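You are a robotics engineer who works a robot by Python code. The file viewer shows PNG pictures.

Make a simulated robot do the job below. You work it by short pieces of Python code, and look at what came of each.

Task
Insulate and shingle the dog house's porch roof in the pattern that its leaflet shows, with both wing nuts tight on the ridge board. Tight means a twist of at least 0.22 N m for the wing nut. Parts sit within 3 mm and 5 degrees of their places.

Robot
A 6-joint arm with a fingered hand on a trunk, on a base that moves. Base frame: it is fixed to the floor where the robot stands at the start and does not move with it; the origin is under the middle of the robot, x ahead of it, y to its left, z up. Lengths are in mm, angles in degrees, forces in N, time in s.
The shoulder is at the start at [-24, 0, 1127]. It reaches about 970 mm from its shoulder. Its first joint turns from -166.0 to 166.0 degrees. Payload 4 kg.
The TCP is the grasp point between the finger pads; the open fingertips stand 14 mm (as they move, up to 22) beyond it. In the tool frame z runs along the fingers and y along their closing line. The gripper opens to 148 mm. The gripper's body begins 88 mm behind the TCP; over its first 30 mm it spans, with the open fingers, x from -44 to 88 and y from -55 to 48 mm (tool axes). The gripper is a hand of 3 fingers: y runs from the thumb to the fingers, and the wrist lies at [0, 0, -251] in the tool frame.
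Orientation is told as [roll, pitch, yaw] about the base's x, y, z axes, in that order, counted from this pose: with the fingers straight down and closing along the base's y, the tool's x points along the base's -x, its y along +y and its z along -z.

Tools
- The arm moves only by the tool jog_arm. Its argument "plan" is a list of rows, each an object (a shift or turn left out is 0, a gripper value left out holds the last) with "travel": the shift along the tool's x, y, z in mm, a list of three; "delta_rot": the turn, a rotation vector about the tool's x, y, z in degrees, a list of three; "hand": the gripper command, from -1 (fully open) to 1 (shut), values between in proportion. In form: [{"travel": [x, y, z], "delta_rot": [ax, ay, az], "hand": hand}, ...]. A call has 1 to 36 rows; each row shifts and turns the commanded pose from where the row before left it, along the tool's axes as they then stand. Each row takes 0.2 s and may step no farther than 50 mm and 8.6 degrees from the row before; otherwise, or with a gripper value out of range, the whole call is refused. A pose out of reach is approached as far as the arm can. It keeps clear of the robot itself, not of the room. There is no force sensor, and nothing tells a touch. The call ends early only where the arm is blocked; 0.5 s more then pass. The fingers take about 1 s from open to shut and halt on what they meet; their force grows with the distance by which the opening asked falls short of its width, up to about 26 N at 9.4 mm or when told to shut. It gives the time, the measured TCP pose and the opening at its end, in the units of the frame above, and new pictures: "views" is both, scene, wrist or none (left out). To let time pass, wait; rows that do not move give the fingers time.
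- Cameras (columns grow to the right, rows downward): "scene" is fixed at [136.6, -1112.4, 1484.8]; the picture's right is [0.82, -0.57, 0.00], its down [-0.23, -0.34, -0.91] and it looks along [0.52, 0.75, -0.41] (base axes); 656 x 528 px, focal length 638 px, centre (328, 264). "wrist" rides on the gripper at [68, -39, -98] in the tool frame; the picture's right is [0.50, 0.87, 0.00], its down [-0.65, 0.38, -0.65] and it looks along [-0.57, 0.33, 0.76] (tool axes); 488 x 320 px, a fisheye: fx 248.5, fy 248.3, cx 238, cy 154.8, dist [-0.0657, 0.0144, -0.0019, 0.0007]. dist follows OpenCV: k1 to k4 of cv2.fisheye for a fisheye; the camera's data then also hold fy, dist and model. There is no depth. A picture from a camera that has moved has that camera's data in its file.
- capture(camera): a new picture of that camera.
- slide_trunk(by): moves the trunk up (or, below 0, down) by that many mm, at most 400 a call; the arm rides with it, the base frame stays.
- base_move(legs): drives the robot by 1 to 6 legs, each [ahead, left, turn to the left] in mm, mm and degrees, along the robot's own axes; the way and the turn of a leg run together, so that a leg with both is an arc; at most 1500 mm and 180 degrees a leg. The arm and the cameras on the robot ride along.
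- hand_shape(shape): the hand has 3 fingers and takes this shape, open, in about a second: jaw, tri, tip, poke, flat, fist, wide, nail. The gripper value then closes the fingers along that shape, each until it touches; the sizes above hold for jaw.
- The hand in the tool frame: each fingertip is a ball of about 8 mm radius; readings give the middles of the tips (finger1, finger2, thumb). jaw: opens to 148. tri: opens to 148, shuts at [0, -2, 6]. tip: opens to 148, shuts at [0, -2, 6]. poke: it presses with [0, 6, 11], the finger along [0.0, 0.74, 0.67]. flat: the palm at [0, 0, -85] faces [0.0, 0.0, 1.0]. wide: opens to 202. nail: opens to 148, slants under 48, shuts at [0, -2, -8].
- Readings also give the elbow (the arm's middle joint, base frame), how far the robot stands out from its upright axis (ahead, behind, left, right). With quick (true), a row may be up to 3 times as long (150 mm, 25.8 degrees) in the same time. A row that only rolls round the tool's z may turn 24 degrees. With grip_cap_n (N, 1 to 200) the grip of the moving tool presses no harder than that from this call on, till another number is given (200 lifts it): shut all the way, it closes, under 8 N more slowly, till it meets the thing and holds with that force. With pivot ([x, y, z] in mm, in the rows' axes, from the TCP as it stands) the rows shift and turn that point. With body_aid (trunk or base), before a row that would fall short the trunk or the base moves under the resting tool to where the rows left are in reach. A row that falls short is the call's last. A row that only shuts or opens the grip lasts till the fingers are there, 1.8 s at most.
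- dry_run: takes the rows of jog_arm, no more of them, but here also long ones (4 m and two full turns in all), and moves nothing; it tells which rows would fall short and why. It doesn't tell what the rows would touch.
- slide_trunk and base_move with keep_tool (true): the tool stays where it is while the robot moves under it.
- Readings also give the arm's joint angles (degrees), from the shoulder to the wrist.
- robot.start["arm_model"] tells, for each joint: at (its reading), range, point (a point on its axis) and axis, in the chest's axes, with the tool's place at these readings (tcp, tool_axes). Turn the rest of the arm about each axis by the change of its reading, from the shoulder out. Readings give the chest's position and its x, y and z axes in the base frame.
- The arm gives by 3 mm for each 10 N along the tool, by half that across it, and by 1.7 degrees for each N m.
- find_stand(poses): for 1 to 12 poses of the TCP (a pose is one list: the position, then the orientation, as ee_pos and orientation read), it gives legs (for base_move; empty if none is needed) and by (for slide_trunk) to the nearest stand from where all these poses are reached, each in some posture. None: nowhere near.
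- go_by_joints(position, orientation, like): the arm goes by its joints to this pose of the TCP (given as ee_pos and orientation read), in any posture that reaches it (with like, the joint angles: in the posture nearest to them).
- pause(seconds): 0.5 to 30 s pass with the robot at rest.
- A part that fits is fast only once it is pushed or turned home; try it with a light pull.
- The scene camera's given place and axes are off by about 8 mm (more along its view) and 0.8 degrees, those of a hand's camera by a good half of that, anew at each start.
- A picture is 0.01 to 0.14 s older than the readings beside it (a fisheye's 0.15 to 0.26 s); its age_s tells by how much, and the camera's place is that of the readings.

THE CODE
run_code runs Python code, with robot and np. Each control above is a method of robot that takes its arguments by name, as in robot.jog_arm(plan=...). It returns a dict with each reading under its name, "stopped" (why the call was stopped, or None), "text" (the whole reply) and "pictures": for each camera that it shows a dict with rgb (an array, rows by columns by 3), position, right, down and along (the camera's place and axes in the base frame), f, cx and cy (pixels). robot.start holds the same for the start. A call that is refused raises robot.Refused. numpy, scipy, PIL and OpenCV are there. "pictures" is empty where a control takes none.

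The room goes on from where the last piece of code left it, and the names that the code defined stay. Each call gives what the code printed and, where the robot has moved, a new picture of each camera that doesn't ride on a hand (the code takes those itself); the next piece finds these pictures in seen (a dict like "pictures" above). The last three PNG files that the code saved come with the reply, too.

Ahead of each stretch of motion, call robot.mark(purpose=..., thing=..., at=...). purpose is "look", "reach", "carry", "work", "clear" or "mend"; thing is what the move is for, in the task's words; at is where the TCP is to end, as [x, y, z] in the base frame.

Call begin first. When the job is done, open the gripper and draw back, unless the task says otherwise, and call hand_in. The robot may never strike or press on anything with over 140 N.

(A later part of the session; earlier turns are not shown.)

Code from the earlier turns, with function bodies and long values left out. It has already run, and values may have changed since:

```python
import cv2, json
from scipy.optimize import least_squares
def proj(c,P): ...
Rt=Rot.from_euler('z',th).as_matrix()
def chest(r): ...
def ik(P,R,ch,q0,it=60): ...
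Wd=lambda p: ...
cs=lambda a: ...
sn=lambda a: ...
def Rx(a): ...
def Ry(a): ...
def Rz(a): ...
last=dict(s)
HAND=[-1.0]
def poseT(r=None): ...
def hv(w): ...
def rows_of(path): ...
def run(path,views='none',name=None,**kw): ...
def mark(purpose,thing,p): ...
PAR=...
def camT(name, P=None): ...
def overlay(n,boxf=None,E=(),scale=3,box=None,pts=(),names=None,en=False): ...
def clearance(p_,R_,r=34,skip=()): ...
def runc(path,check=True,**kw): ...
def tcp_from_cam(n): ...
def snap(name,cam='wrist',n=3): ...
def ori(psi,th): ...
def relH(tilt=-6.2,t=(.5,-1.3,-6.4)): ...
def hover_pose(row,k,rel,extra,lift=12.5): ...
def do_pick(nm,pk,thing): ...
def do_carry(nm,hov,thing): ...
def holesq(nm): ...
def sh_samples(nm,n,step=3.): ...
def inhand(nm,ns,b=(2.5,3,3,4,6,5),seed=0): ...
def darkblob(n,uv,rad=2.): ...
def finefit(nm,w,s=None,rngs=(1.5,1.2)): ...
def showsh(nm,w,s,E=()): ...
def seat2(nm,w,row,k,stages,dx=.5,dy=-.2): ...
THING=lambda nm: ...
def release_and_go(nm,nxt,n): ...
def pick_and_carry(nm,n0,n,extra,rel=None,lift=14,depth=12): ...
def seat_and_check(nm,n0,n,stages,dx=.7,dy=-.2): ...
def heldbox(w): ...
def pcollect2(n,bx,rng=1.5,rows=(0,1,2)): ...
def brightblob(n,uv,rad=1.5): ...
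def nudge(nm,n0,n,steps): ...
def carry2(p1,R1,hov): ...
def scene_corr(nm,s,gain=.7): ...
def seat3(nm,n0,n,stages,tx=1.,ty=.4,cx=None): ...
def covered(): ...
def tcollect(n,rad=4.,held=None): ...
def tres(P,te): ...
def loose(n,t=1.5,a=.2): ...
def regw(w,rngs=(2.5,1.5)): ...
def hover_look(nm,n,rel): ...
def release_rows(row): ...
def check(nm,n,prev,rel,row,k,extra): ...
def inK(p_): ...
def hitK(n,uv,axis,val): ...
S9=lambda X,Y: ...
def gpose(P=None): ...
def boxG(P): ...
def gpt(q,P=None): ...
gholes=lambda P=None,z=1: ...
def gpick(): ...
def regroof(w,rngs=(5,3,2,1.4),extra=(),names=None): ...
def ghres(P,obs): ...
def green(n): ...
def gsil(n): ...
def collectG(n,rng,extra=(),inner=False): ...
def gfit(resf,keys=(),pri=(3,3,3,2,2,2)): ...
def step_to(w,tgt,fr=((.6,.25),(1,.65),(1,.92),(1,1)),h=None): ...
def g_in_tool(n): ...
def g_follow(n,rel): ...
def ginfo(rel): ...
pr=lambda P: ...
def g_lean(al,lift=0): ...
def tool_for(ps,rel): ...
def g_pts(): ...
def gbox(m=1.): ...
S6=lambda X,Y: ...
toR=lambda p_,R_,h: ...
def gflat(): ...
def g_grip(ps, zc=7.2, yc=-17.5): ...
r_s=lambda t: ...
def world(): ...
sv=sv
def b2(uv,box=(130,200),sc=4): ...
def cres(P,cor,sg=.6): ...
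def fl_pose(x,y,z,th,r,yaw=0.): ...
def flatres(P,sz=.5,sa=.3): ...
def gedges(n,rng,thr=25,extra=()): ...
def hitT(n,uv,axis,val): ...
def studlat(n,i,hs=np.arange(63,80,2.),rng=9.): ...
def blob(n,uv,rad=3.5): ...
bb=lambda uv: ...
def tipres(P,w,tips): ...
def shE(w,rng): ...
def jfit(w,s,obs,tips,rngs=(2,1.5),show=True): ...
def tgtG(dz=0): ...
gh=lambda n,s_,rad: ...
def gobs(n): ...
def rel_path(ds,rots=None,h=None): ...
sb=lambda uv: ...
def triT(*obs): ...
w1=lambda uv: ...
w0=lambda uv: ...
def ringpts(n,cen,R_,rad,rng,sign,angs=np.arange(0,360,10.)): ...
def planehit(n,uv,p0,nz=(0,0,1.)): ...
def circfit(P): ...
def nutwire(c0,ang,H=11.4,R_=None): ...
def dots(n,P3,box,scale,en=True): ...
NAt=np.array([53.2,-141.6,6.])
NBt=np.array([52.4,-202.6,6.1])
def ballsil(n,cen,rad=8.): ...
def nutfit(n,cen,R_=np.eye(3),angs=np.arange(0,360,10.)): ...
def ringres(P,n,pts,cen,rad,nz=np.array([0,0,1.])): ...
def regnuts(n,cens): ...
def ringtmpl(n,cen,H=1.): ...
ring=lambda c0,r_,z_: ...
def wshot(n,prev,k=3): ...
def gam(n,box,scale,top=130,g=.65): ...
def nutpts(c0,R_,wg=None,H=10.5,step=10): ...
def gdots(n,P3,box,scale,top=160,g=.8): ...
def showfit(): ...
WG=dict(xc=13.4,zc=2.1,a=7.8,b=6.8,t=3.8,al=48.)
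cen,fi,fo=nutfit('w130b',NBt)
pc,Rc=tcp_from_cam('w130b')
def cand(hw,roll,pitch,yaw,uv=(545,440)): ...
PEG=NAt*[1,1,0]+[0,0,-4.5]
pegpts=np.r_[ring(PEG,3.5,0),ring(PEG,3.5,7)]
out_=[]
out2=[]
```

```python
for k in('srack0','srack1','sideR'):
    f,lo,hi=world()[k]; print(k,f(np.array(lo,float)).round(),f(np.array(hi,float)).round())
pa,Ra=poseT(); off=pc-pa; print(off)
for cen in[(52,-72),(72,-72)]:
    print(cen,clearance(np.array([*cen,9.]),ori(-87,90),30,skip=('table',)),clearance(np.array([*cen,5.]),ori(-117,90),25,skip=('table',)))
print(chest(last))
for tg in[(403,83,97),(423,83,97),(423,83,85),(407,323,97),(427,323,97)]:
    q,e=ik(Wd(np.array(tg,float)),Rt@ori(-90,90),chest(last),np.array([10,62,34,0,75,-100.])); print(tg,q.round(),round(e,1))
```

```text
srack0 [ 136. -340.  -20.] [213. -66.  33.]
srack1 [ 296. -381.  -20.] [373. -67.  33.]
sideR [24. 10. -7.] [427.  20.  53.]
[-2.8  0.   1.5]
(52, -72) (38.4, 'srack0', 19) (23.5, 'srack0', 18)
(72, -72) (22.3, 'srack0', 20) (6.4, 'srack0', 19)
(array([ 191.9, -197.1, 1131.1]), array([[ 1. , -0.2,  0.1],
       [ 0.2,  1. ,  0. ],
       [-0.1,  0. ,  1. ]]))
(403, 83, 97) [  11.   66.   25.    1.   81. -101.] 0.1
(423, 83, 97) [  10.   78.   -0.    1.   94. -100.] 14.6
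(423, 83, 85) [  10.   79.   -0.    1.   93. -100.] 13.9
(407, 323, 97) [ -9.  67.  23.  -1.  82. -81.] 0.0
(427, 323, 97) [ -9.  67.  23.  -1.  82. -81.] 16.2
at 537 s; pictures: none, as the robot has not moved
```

```python
for tg in[(405,83,97),(412,83,97),(425,83,97),(440,83,97)]:
    rows=rows_of([(pa,Ra,1),(pa+[0,0,100],Ra,1),(np.array(tg,float),ori(-90,90),1)])
    print(tg,robot.dry_run(plan=rows)['text'][:600]); print()
print({k:v for k,v in last.items() if k not in('pictures','text')})
```

```text
(405, 83, 97) every row is in reach
fingertips at the last pose, as now bent (base frame): [[927.0, -189.0, 927.0], [945.0, -186.0, 928.0], [940.0, -204.0, 927.0]]

(412, 83, 97) every row is in reach
fingertips at the last pose, as now bent (base frame): [[934.0, -187.0, 927.0], [952.0, -184.0, 928.0], [947.0, -202.0, 927.0]]

(425, 83, 97) would fall short: row 2 (row 2: the arm is stretched; short by 20.0 mm and 0.0 degrees; no clear posture reaches the last pose from here; it does with the base 100.0 mm ahead and 0.0 to the left; it does with the tool turned by [25.0, -17.0, 0.0] degrees about the base axes; with body_aid the robot looks for a place from which the rows are in reach)
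fingertips at the last pose, as now bent (base frame): [[947.0, -185.0, 927.0], [965.0, -182.0, 928.0], [960.0, -200.0, 927.0]]

(440, 83, 97) would fall short: row 2 (row 2: the arm is stretched; short by 38.0 mm and 0.0 degrees; no clear posture reaches the last pose from here; it does with the base 100.0 mm ahead and 0.0 to the left; it does with the tool turned by [5.0, -30.0, 0.0] degrees about the base axes; with body_aid the robot looks for a place from which the rows are in reach)
fingertips at the last pose, as now bent (base frame): [[962.0, -183.0, 927.0], [980.0, -179.0, 928.0], [975.0, -197.0, 927.0]]

{'stopped': None, 'time_s': 537.4, 'ee_pos': [635.3, -478.4, 862.0], 'orientation': [-0.3, 0.6, 13.5], 'width': 11.1, 'shape': 'jaw', 'fingertips': [[9.6, 4.9, 5.3], [-7.5, 5.4, 5.0], [-0.2, -11.4, 5.0]], 'joint angles': [44.5, 36.7, 0.0, 104.3, 8.3, 33.9, -144.5], 'elbow': [466.2, -328.9, 1378.3], 'trunk travel left (down, up)': [-276.0, 40.0], 'robot x, y, heading': [245.2, -187.7, 10.0], 'stands out': [394.0, 277.0, 357.0, 416.0], 'chest position': [191.9, -197.1, 1131.1], 'chest axes': [[0.976, 0.1741, -0.1307], [-0.1756, 0.9845, 0.0], [0.1287, 0.0229, 0.9914]], 'arm_model': {'at': [72.11, 4.03, 0.0, 96.95, 7.38, 76.79, -163.67], 'range': [[-164.0, 164.0], [-84.0, 118.0], [0.0, 0.0], [2.0, 147.0], [-164.0, 164.0], [-115.0, 115.0], [-172.0, 172.0]], 'point': [[30.0, 0.0, -167.5], [30.0, 0.0, 0.0], [32.4, -7.5, 112.0], [49.7, -61.1, 370.8], [85.3, -171.3, 387.1], [156.2, -390.9, 342.3], [165.4, -390.9, 272.9]], 'axis': [[0.0, 0.0, -1.0], [0.9516, 0.3072, 0.0], [0.0, 0.0, 0.0], [0.9516, 0.3072, 0.0], [0.3016, -0.9342, -0.1904], [0.9513, 0.2814, 0.1261], [0.1314, -0.0001, -0.9913]], 'slides': [False, False, False, False, False, False, False], 'tcp': [189.1, -390.9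, 93.8], 'tool_axes': [[-0.9913, -0.0002, -0.1314], [-0.0002, 1.0, -0.0001], [0.1314, -0.0001, -0.9913]]}, "joints allow a turn about the tool's z of": [310.0, -20.0], 'stopped in row 24': 'the arm was blocked; the commanded pose is now the measured one'}
at 537 s; pictures: scene
```

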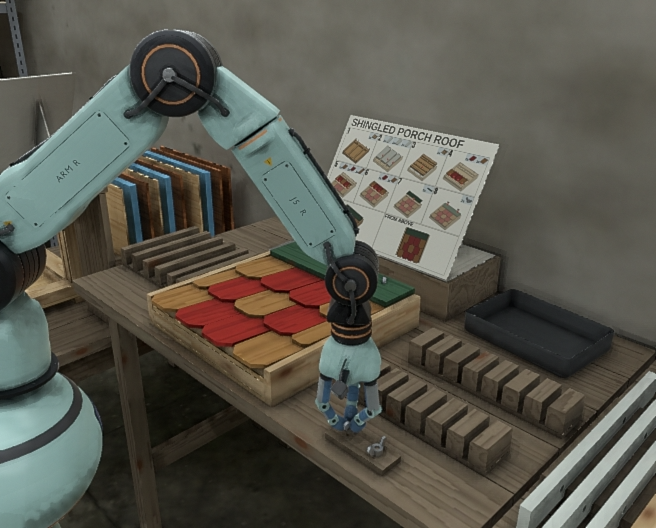

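```python
pa,Ra=poseT(); d=np.array([50,-67,10.])-pc
mark('mend','wing nut',pa+d)
p_=rel_path([(0,2,3),(d[0]*.2,d[1]*.18,5),(d[0]*.5,d[1]*.48,4),(d[0]*.8,d[1]*.78,0),(d[0],d[1]*.96,-7),(d[0],d[1],-13.5),(d[0],d[1],-17),(d[0],d[1],d[2])])
runc(p_); print(last['fingertips']); wshot('131','130b',6); snap('s131','scene',10); print(tcp_from_cam('w131')[0])
uv=proj(camT('s131'),tcp_from_cam('w131')[0])[0].round().astype(int); print(uv)
sv(gam('w131',(195,85,285,175),11,130,.8),'a.png'); sv(gam('s131',(uv[0]-28,uv[1]-20,uv[0]+28,uv[1]+28),20,130,.8),'b.png')
```

```text
rows 8 err 0.2 margin 27 max dq [2. 2. 3. 0. 2. 2.] end [  38.   34.  115.    9.   26. -139.]
t 539.4 T [ 52.5 -64.6   9.4] z [-0.01, -0.006, -1.0] y [-0.061, 0.998, -0.005] w 11.1 q [  38.   34.  115.    9.   26. -139.] stop None
[[9.6, 4.9, 5.3], [-7.5, 5.4, 5.0], [-0.2, -11.4, 5.0]]
[ 50.1 -64.2  11.4]
[312 405]
at 540 s; pictures: scene, a.png, b.png
```

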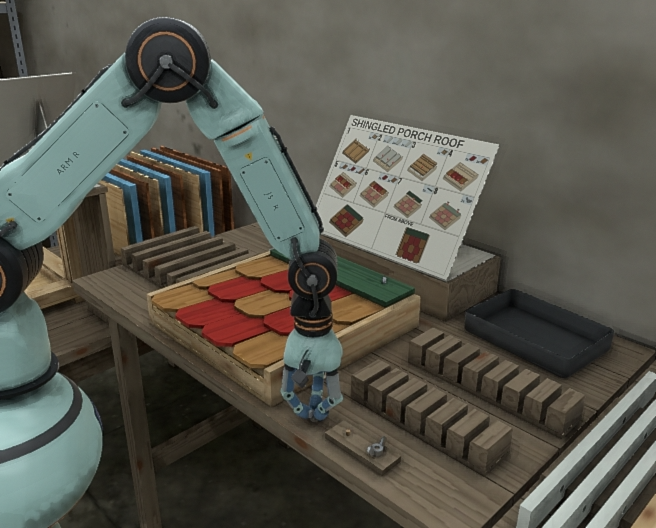

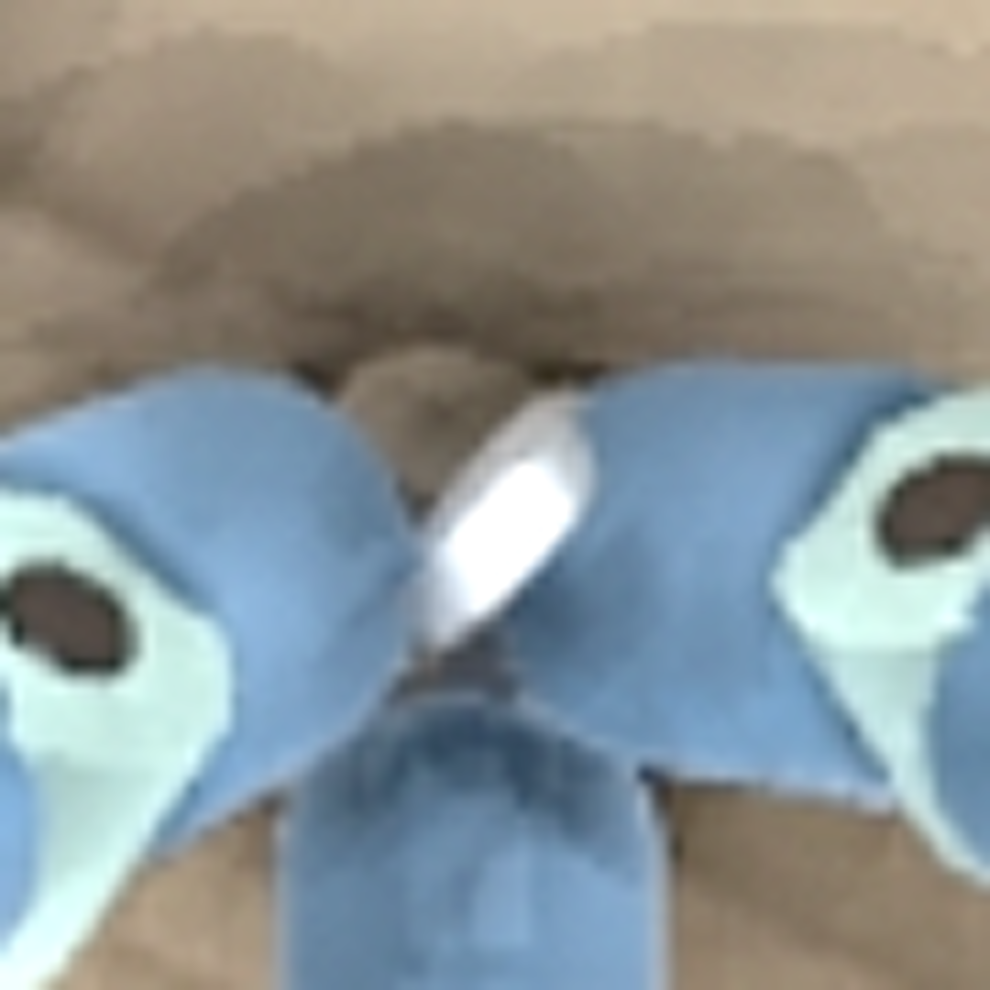

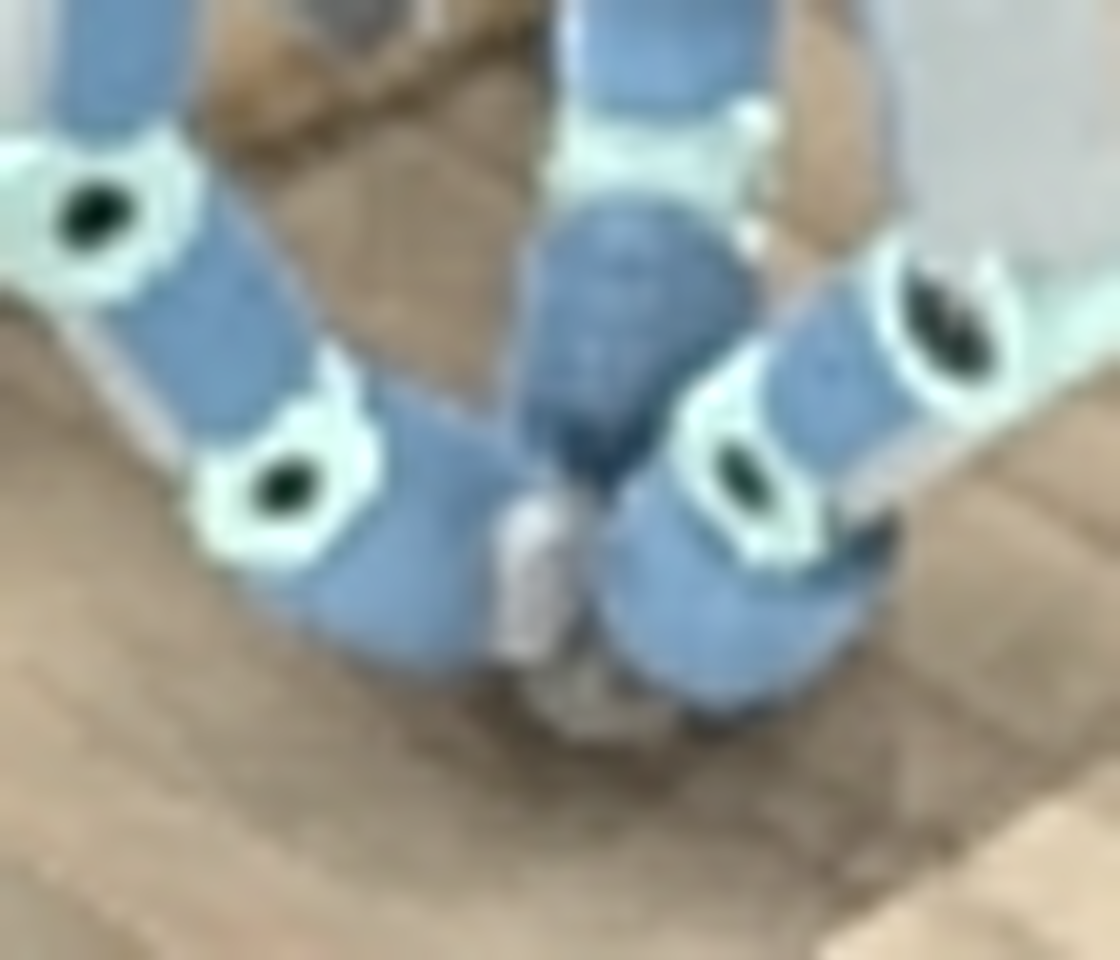

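```python
run(rel_path([(0,0,-2),(0,0,-3.5)])); print(last['fingertips']); wshot('132','131',4); snap('s132','scene',8)
sv(gam('w132',(195,85,285,175),11,130,.8),'a.png'); sv(gam('s132',(uv[0]-28,uv[1]-20,uv[0]+28,uv[1]+28),20,130,.8),'b.png')
```

```text
t 540.6 T [ 51.9 -64.2   7.3] z [-0.008, -0.008, -1.0] y [-0.061, 0.998, -0.007] w 12.6 q [  38.   34.  115.    9.   25. -139.] stop None
[[9.6, 4.9, 5.3], [-7.5, 5.4, 5.0], [-0.2, -11.6, 3.9]]
at 541 s; pictures: scene, a.png, b.png
```

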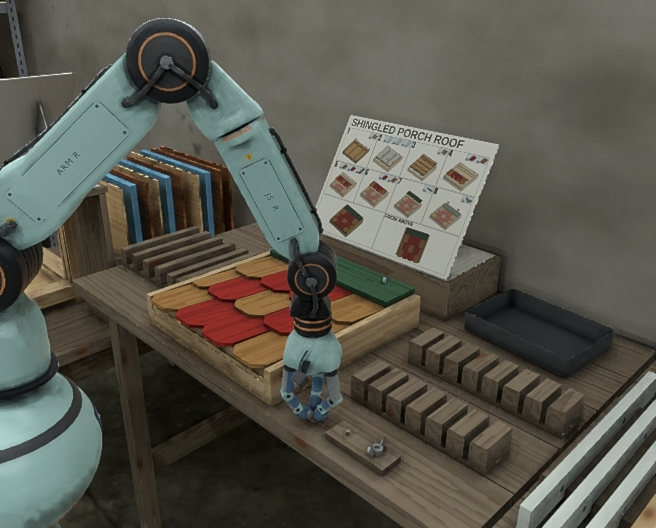

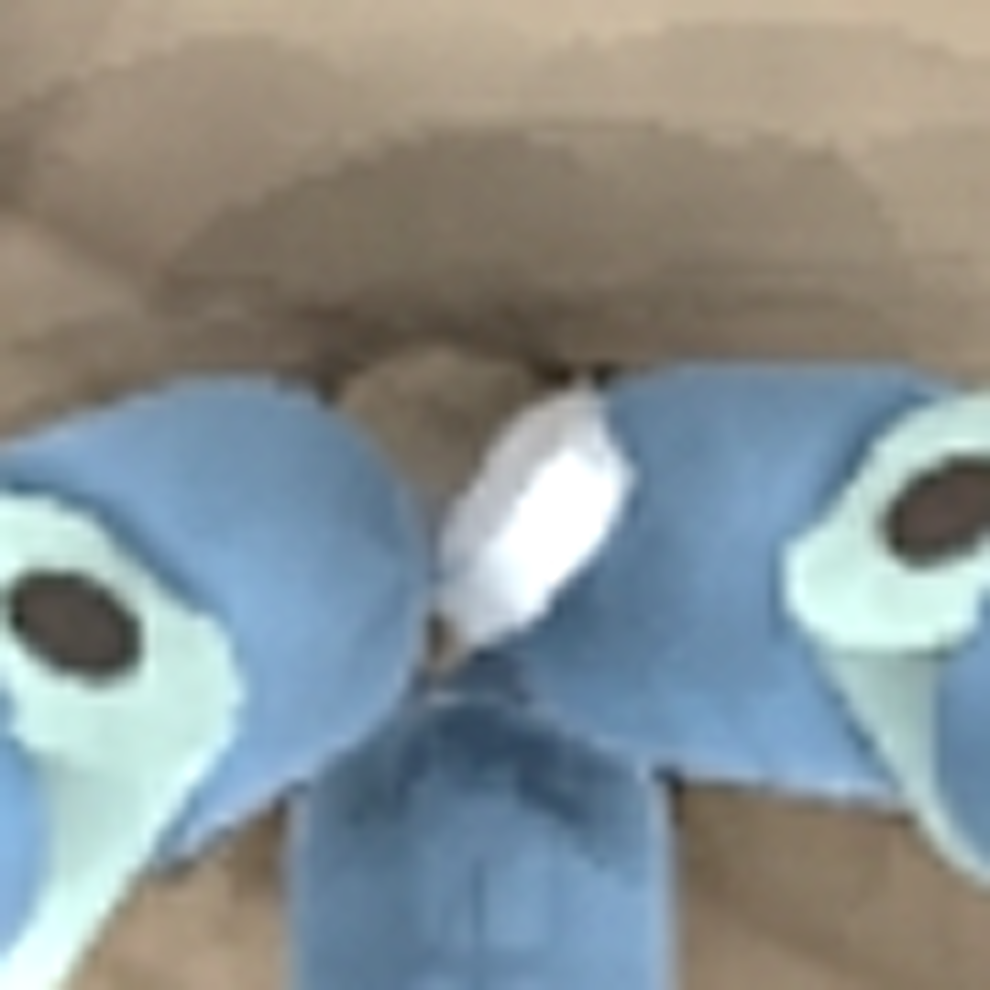

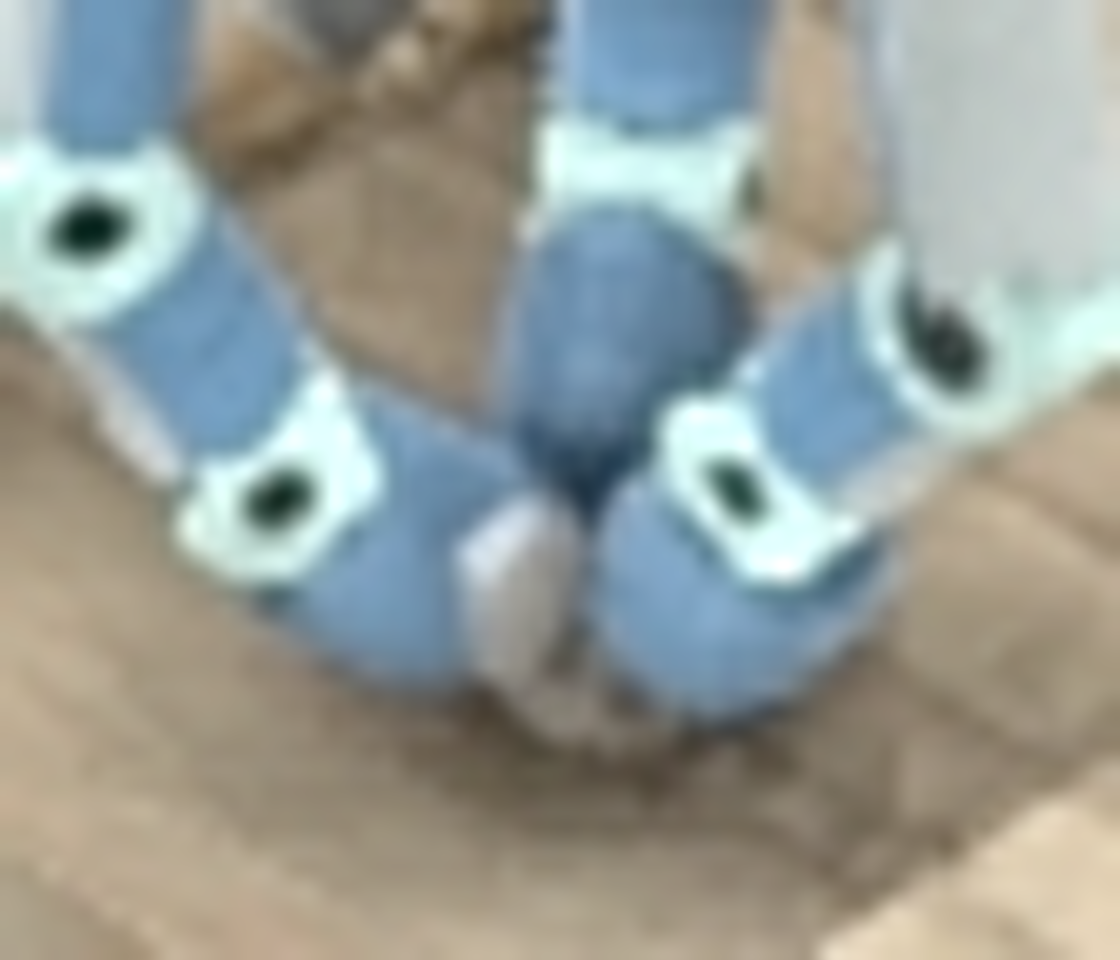

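```python
pa,Ra=poseT()
run([(pa,Ra,1),(pa+[0,0,.8],Ra,hv(10)),(pa+[0,0,1.2],Ra,hv(18)),(pa+[0,0,2],Ra,hv(26)),(pa+[0,0,5],Ra,hv(32))]); wshot('133','132',6); snap('s133','scene',10); print(last['fingertips'])
sv(gam('w133',(175,75,305,195),8,200,.8),'a.png'); sv(gam('s133',(uv[0]-28,uv[1]-20,uv[0]+28,uv[1]+28),20,160,.8),'b.png')
```

```text
t 543.0 T [ 52.1 -65.3   9. ] z [-0.007, -0.007, -1.0] y [-0.061, 0.998, -0.007] w 30.6 q [  38.   34.  115.    9.   26. -139.] stop None
[[20.0, 11.6, 5.8], [-21.2, 11.2, 5.2], [0.1, -23.4, 6.7]]
at 544 s; pictures: scene, a.png, b.png
```

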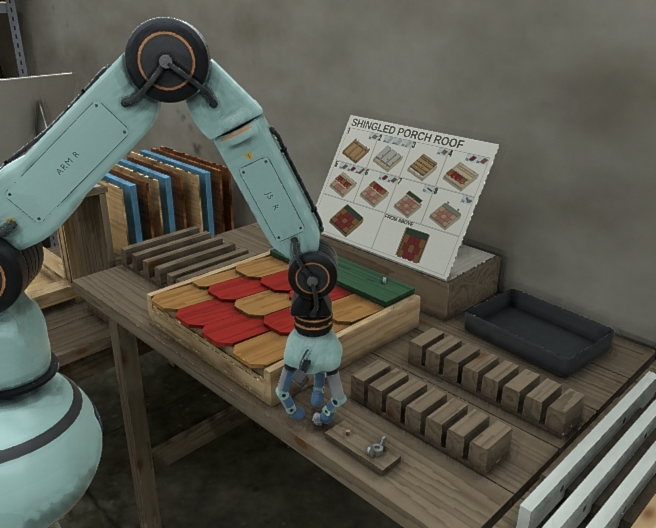

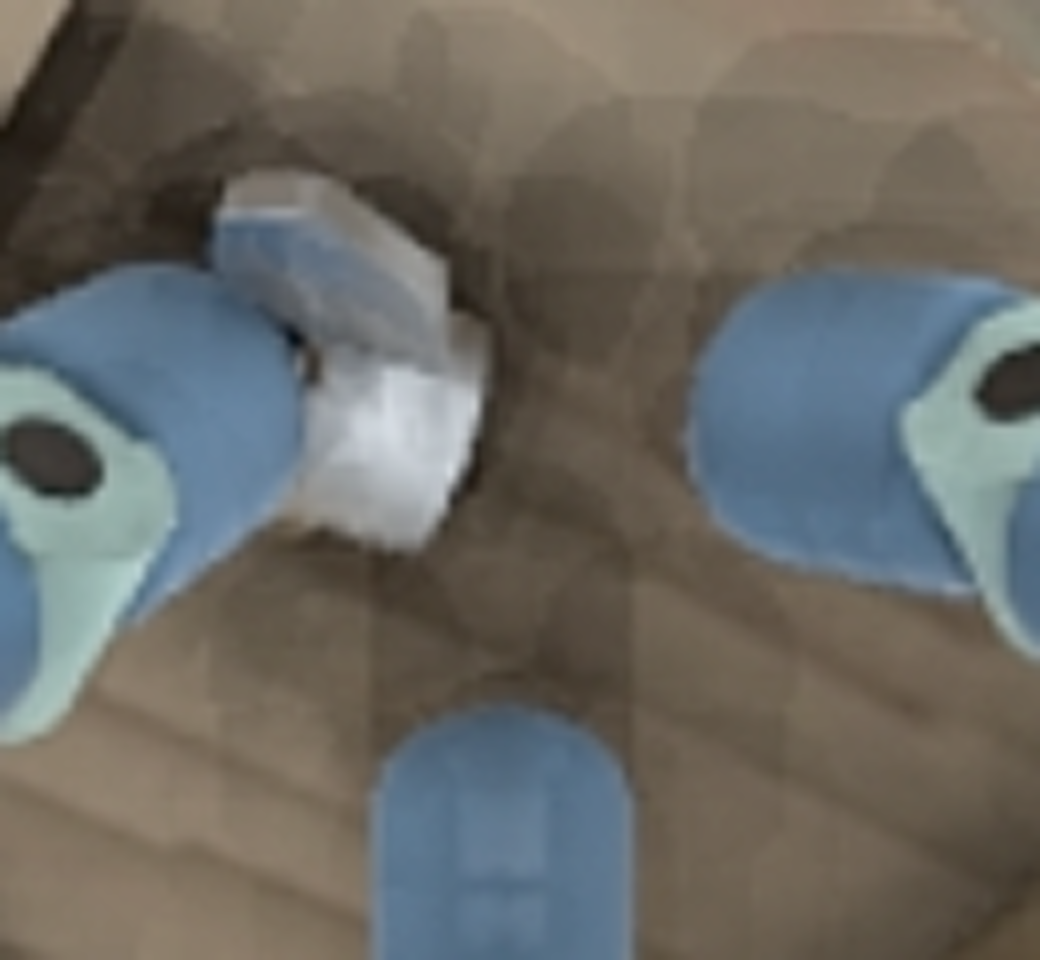

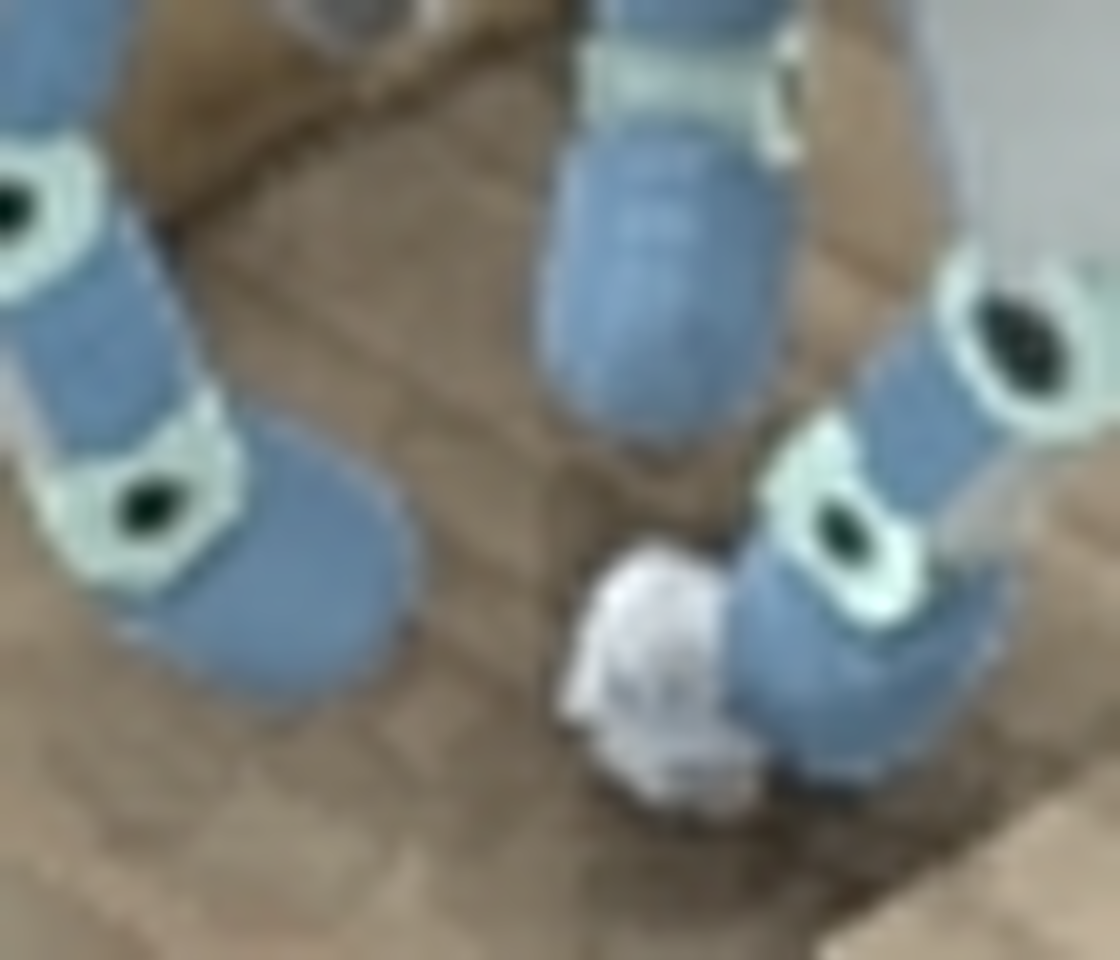

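```python
pa,Ra=poseT(); mark('mend','wing nut',pa+[0,-8,28])
run([(pa,Ra,HAND[0]),(pa+[0,0,4],Ra,hv(38)),(pa+[0,-1,14],Ra,hv(48)),(pa+[0,-5,24],Ra,hv(56)),(pa+[0,-8,28],Ra,hv(60))]); wshot('134','133',8); snap('s134','scene',12); print(last['fingertips'])
sv(gam('w134',(175,65,305,185),8,200,.8),'a.png'); sv(gam('s134',(uv[0]-28,uv[1]-20,uv[0]+28,uv[1]+28),20,160,.8),'b.png')
```

```text
t 544.9 T [ 52.2 -73.2  37.9] z [-0.007, -0.007, -1.0] y [-0.061, 0.998, -0.007] w 59.3 q [  39.   30.  114.    8.   30. -139.] stop None
[[32.5, 19.1, 6.2], [-32.3, 19.4, 6.2], [-0.7, -37.6, 5.2]]
at 545 s; pictures: scene, a.png, b.png
```

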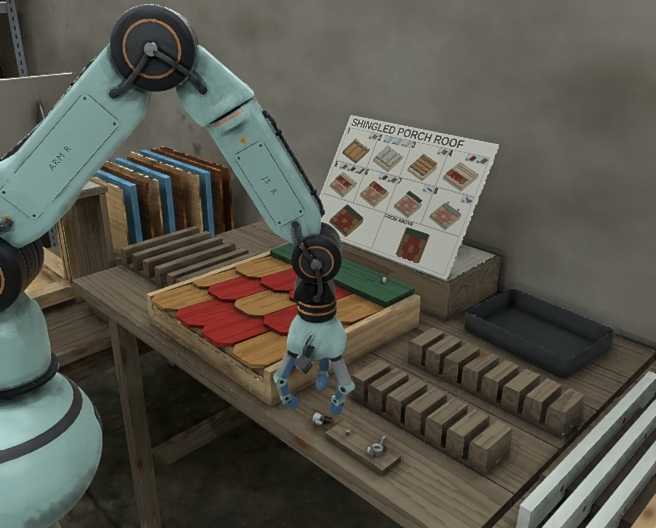

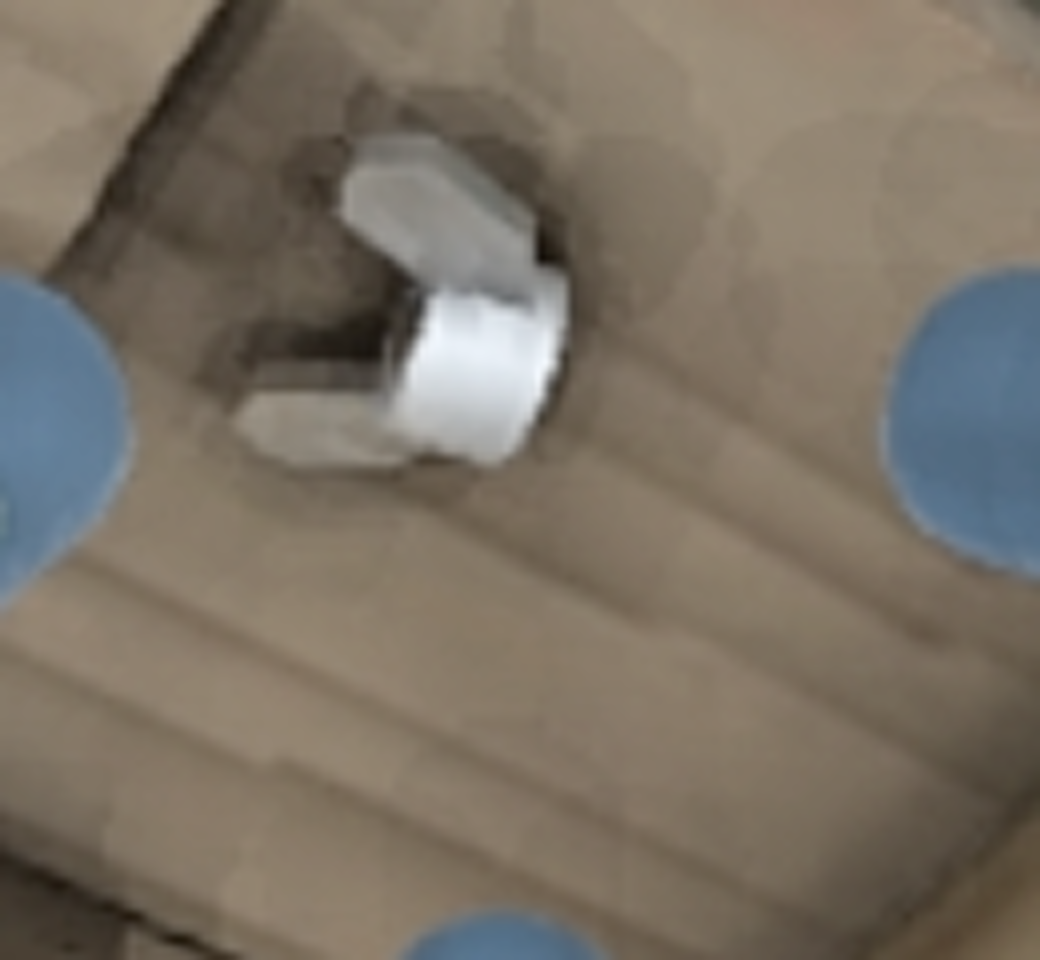

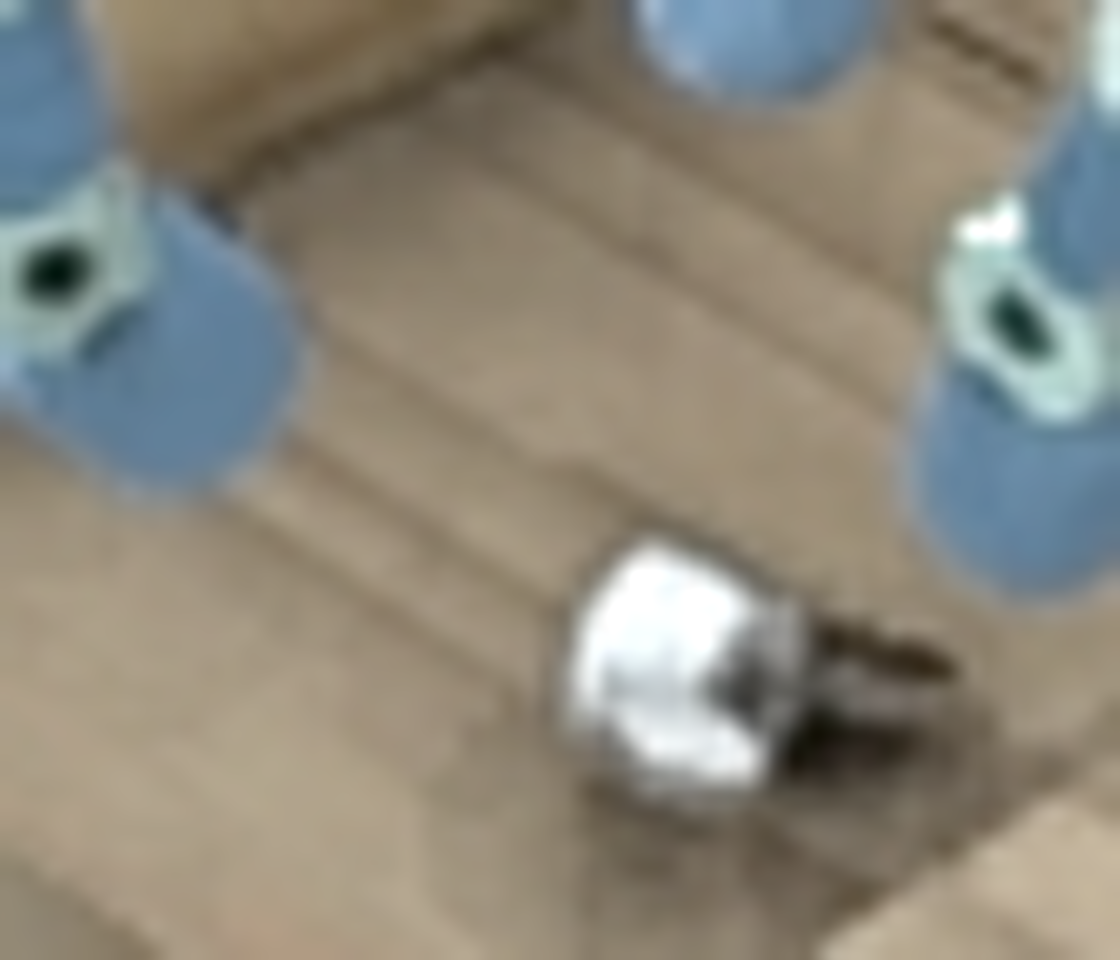

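```python
def grid(im,box,scale,step=5):
    im=np.ascontiguousarray(im)
    for x_ in range(box[0]-box[0]%step+step,box[2],step): X=int((x_-box[0]+.5)*scale); cv2.line(im,(X,0),(X,8),(255,255,0),1); cv2.putText(im,str(x_),(X-12,20),0,.38,(255,255,0))
    for y_ in range(box[1]-box[1]%step+step,box[3],step): Y=int((y_-box[1]+.5)*scale); cv2.line(im,(0,Y),(8,Y),(255,255,0),1); cv2.putText(im,str(y_),(10,Y+4),0,.38,(255,255,0))
    return im
sv(gam('w134',(198,75,258,130),18,220,.8),'a.png'); sv(gam('w133',(196,90,246,150),16,220,.8),'b.png')
print(nutfit('w134',NBt), tcp_from_cam('w134')[0])
sv(overlay('w134',None,scale=2,pts=[NBt,NAt]),'c.png')
```

```text
(array([  51.8, -203.5,    6.1]), array([  51.8, -203.5,    4.3]), array([  51.9, -203.5,    9.1])) [ 49.9 -73.6  38.8]
at 545 s; pictures: a.png, b.png, c.png
```

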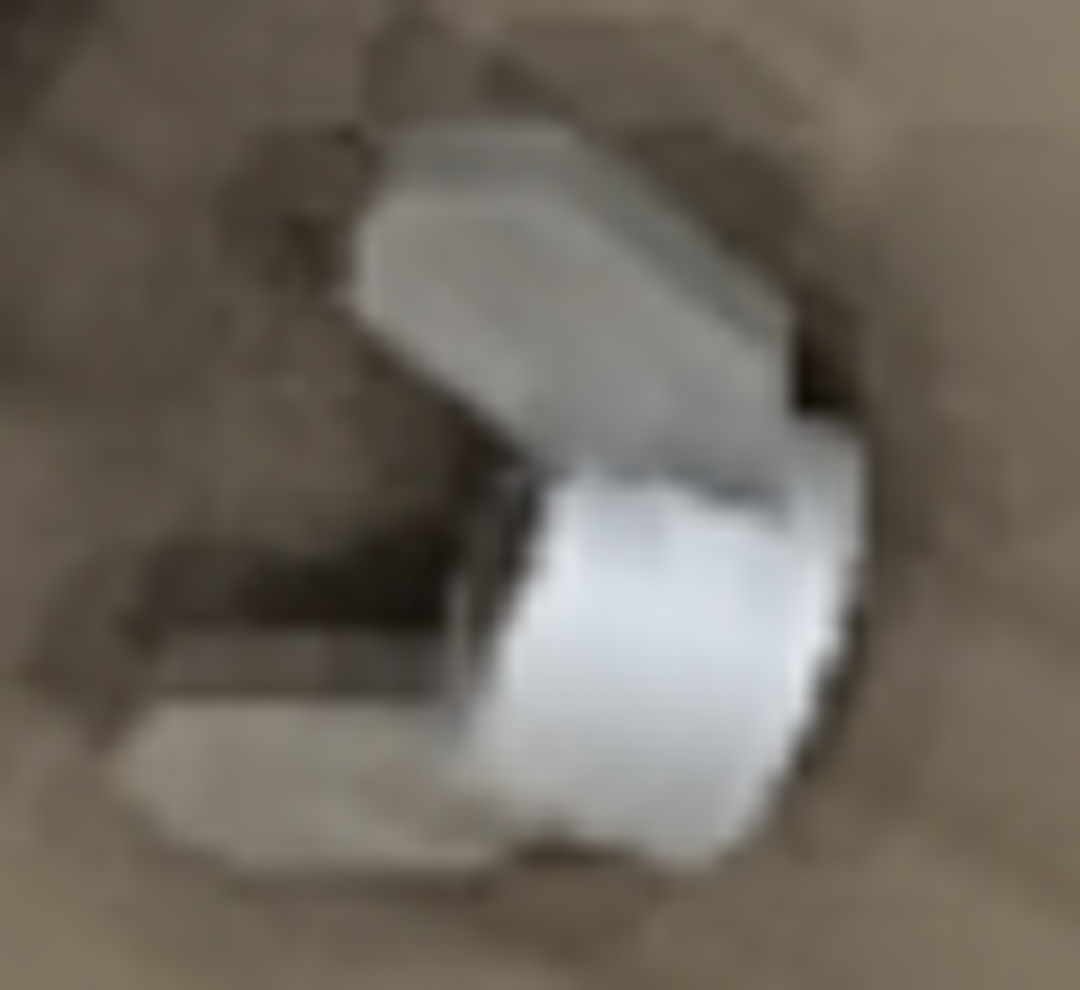

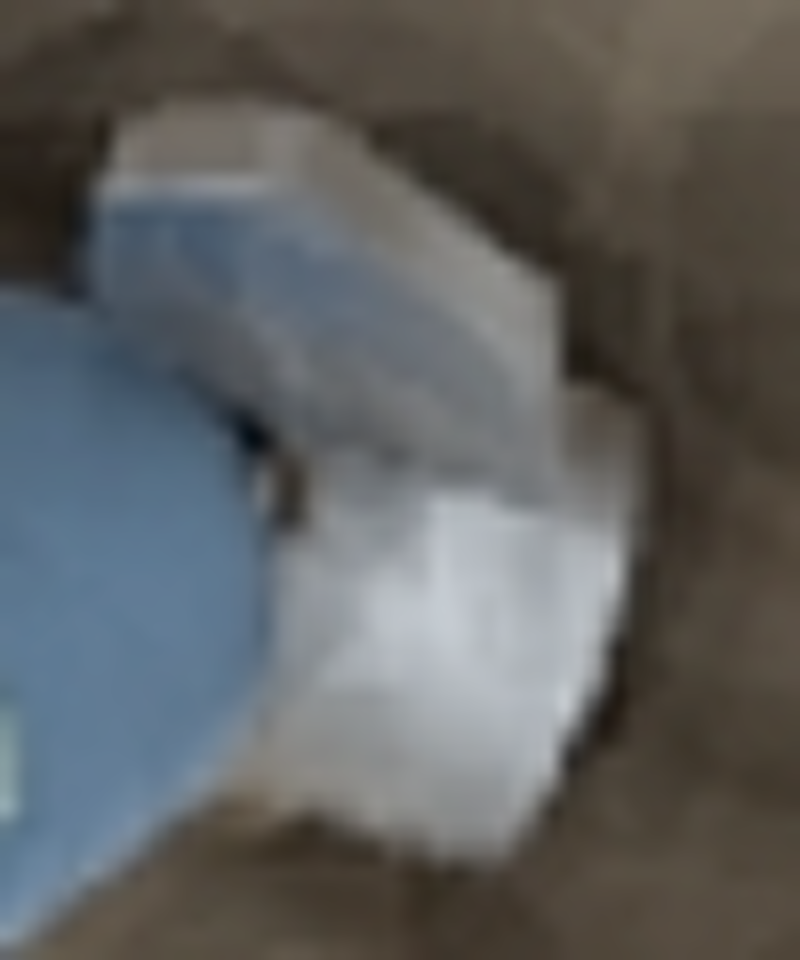

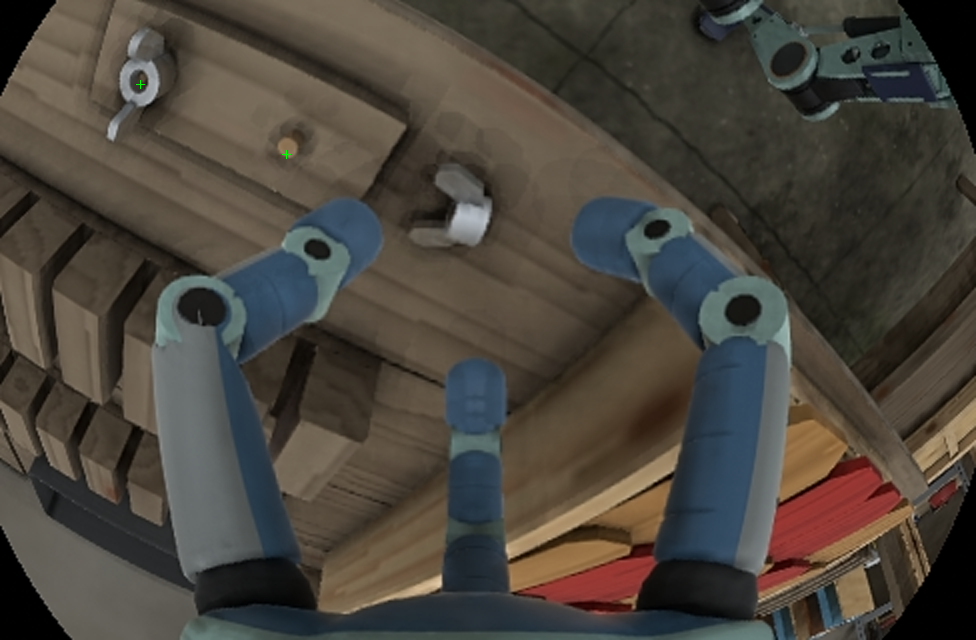

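```python
def setcam(w,tcp):
    d=np.array(tcp,float)-tcp_from_cam(w)[0]
    for k,v_ in zip('xyz',d): PAR[w+'_'+k]+=v_
setcam('w134',[50.4,-73.4,39.5]); setcam('w133',[50.4,-65.4,11.5])
print(nutfit('w134',NBt))
a4=lambda uv:b2(uv,(198,75),18); a3=lambda uv:b2(uv,(196,90),16)
# (picture, wing side, face, vertex, pixel)
VO=[('w134',-1,1,0,a4((540,470))),('w134',-1,1,1,a4((352,305))),('w134',-1,1,2,a4((372,210))),('w134',-1,1,3,a4((545,192))),('w134',-1,1,4,a4((785,365))),('w134',-1,1,5,a4((780,505))),
('w134',-1,-1,2,a4((400,135))),('w134',-1,-1,3,a4((570,125))),('w134',-1,-1,4,a4((795,300))),
('w134',1,1,1,a4((170,703))),('w134',1,1,2,a4((115,775))),('w134',1,1,3,a4((235,870))),('w134',1,1,4,a4((490,868))),('w134',1,-1,1,a4((175,632))),
('w133',-1,1,2,a3((100,195))),('w133',-1,1,3,a3((275,190))),('w133',-1,1,4,a3((550,370))),('w133',-1,1,5,a3((550,500))),('w133',-1,-1,2,a3((130,105))),('w133',-1,-1,3,a3((305,105))),('w133',-1,-1,4,a3((558,280)))]
RO=[('w134',-1,a4(q)) for q in[(858,440),(860,520),(845,610),(800,730),(750,830),(705,868)]]+[('w134',0,a4(q)) for q in[(545,480),(525,570),(495,670),(470,750)]]+[('w133',-1,a3(q)) for q in[(640,420),(635,540),(610,670),(555,790),(505,858)]]
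aa=np.radians(np.arange(0,360,1.))
def unpack(x_): return x_[:3],Rz(x_[3])@Ry(x_[4])@Rx(90+x_[5]),x_[6:18].reshape(6,2),x_[18],x_[19]
def resn(x_):
    c0,R_,PV,t_,H=unpack(x_); r=[]
    for n,s_,f_,k,uv_ in VO: r+=list((proj(camT(n),c0+R_@[s_*PV[k,0],f_*t_/2,PV[k,1]])[0]-uv_)/.4)
    for n,z_,uv_ in RO: r.append(np.linalg.norm(proj(camT(n),c0+np.c_[9.2*np.cos(aa),9.2*np.sin(aa),np.full(360,z_*H)]@R_.T)-uv_,axis=1).min()/.3)
    return np.r_[r,x_[5]/2.,(c0[2]+6)/1.5,(PV[0,0]-9)/.3,PV[0,1]/.3,(PV[5,0]-9)/.3,(H-10.5)/.5]
x0=np.r_[52,-82,-6,0,25,0,[9,0,15,9,19,9,21,4,13,-7,9,-8],3.8,10.5]
o=least_squares(resn,x0,loss='soft_l1'); print(o.x.round(2),np.abs(o.fun).max(),o.fun.std()); print(np.sqrt(np.diag(np.linalg.pinv(o.jac.T@o.jac)))[:6].round(2))
cL,RL,PV,WT,HH=unpack(o.x)
def nutpts(c0,R_,step=10):
    a=np.radians(np.arange(0,360,step)); ring_=lambda r_,z_:np.c_[r_*np.cos(a),r_*np.sin(a),np.full(len(a),z_)]
    e=np.concatenate([PV[i]+np.linspace(0,1,int(np.linalg.norm(PV[i+1]-PV[i])*10/step)+2)[:,None]*(PV[i+1]-PV[i]) for i in range(5)])
    return c0+np.concatenate([ring_(9.2,0),ring_(4.3,0),ring_(9.2,-HH)]+[np.c_[s_*e[:,0],np.full(len(e),y_),e[:,1]] for s_ in(1,-1) for y_ in(-WT/2,WT/2)])@R_.T
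P3=nutpts(cL,RL); print('lowest',P3[:,2].min(),'highest',P3[:,2].max())
sv(np.hstack([gdots('w134',P3,(198,75,258,130),10,220),gdots('w133',P3,(196,90,246,145),10,220)]),'a.png'); sv(gdots('s134',P3,(305,405,340,432),24,220),'b.png'); showfit_=np.hstack([gdots('w125',nutpts(NAt,Rz(3.3)),(212,108,272,186),9,230),gdots('w134',nutpts(NBt,Rz(-.7)),(40,0,100,78),9,230)]); sv(showfit_,'c.png')
```

```text
(array([  52.7, -203.7,    6.1]), array([  52.7, -203.7,    4.3]), array([  52.8, -203.7,    9.1]))
[ 51.8 -83.   -6.1  11.4  22.9  -1.2   8.7   0.2  13.3   9.4  19.1   9.9  22.1   4.5  17.3  -5.8   9.6  -8.5   3.6  11.8] 3.6334883307945707 1.108922919590609
[0.6 0.4 1.1 0.5 1.8 0.9]
lowest -16.296637067719168 highest 4.287614202802459
at 545 s; pictures: a.png, b.png, c.png
```

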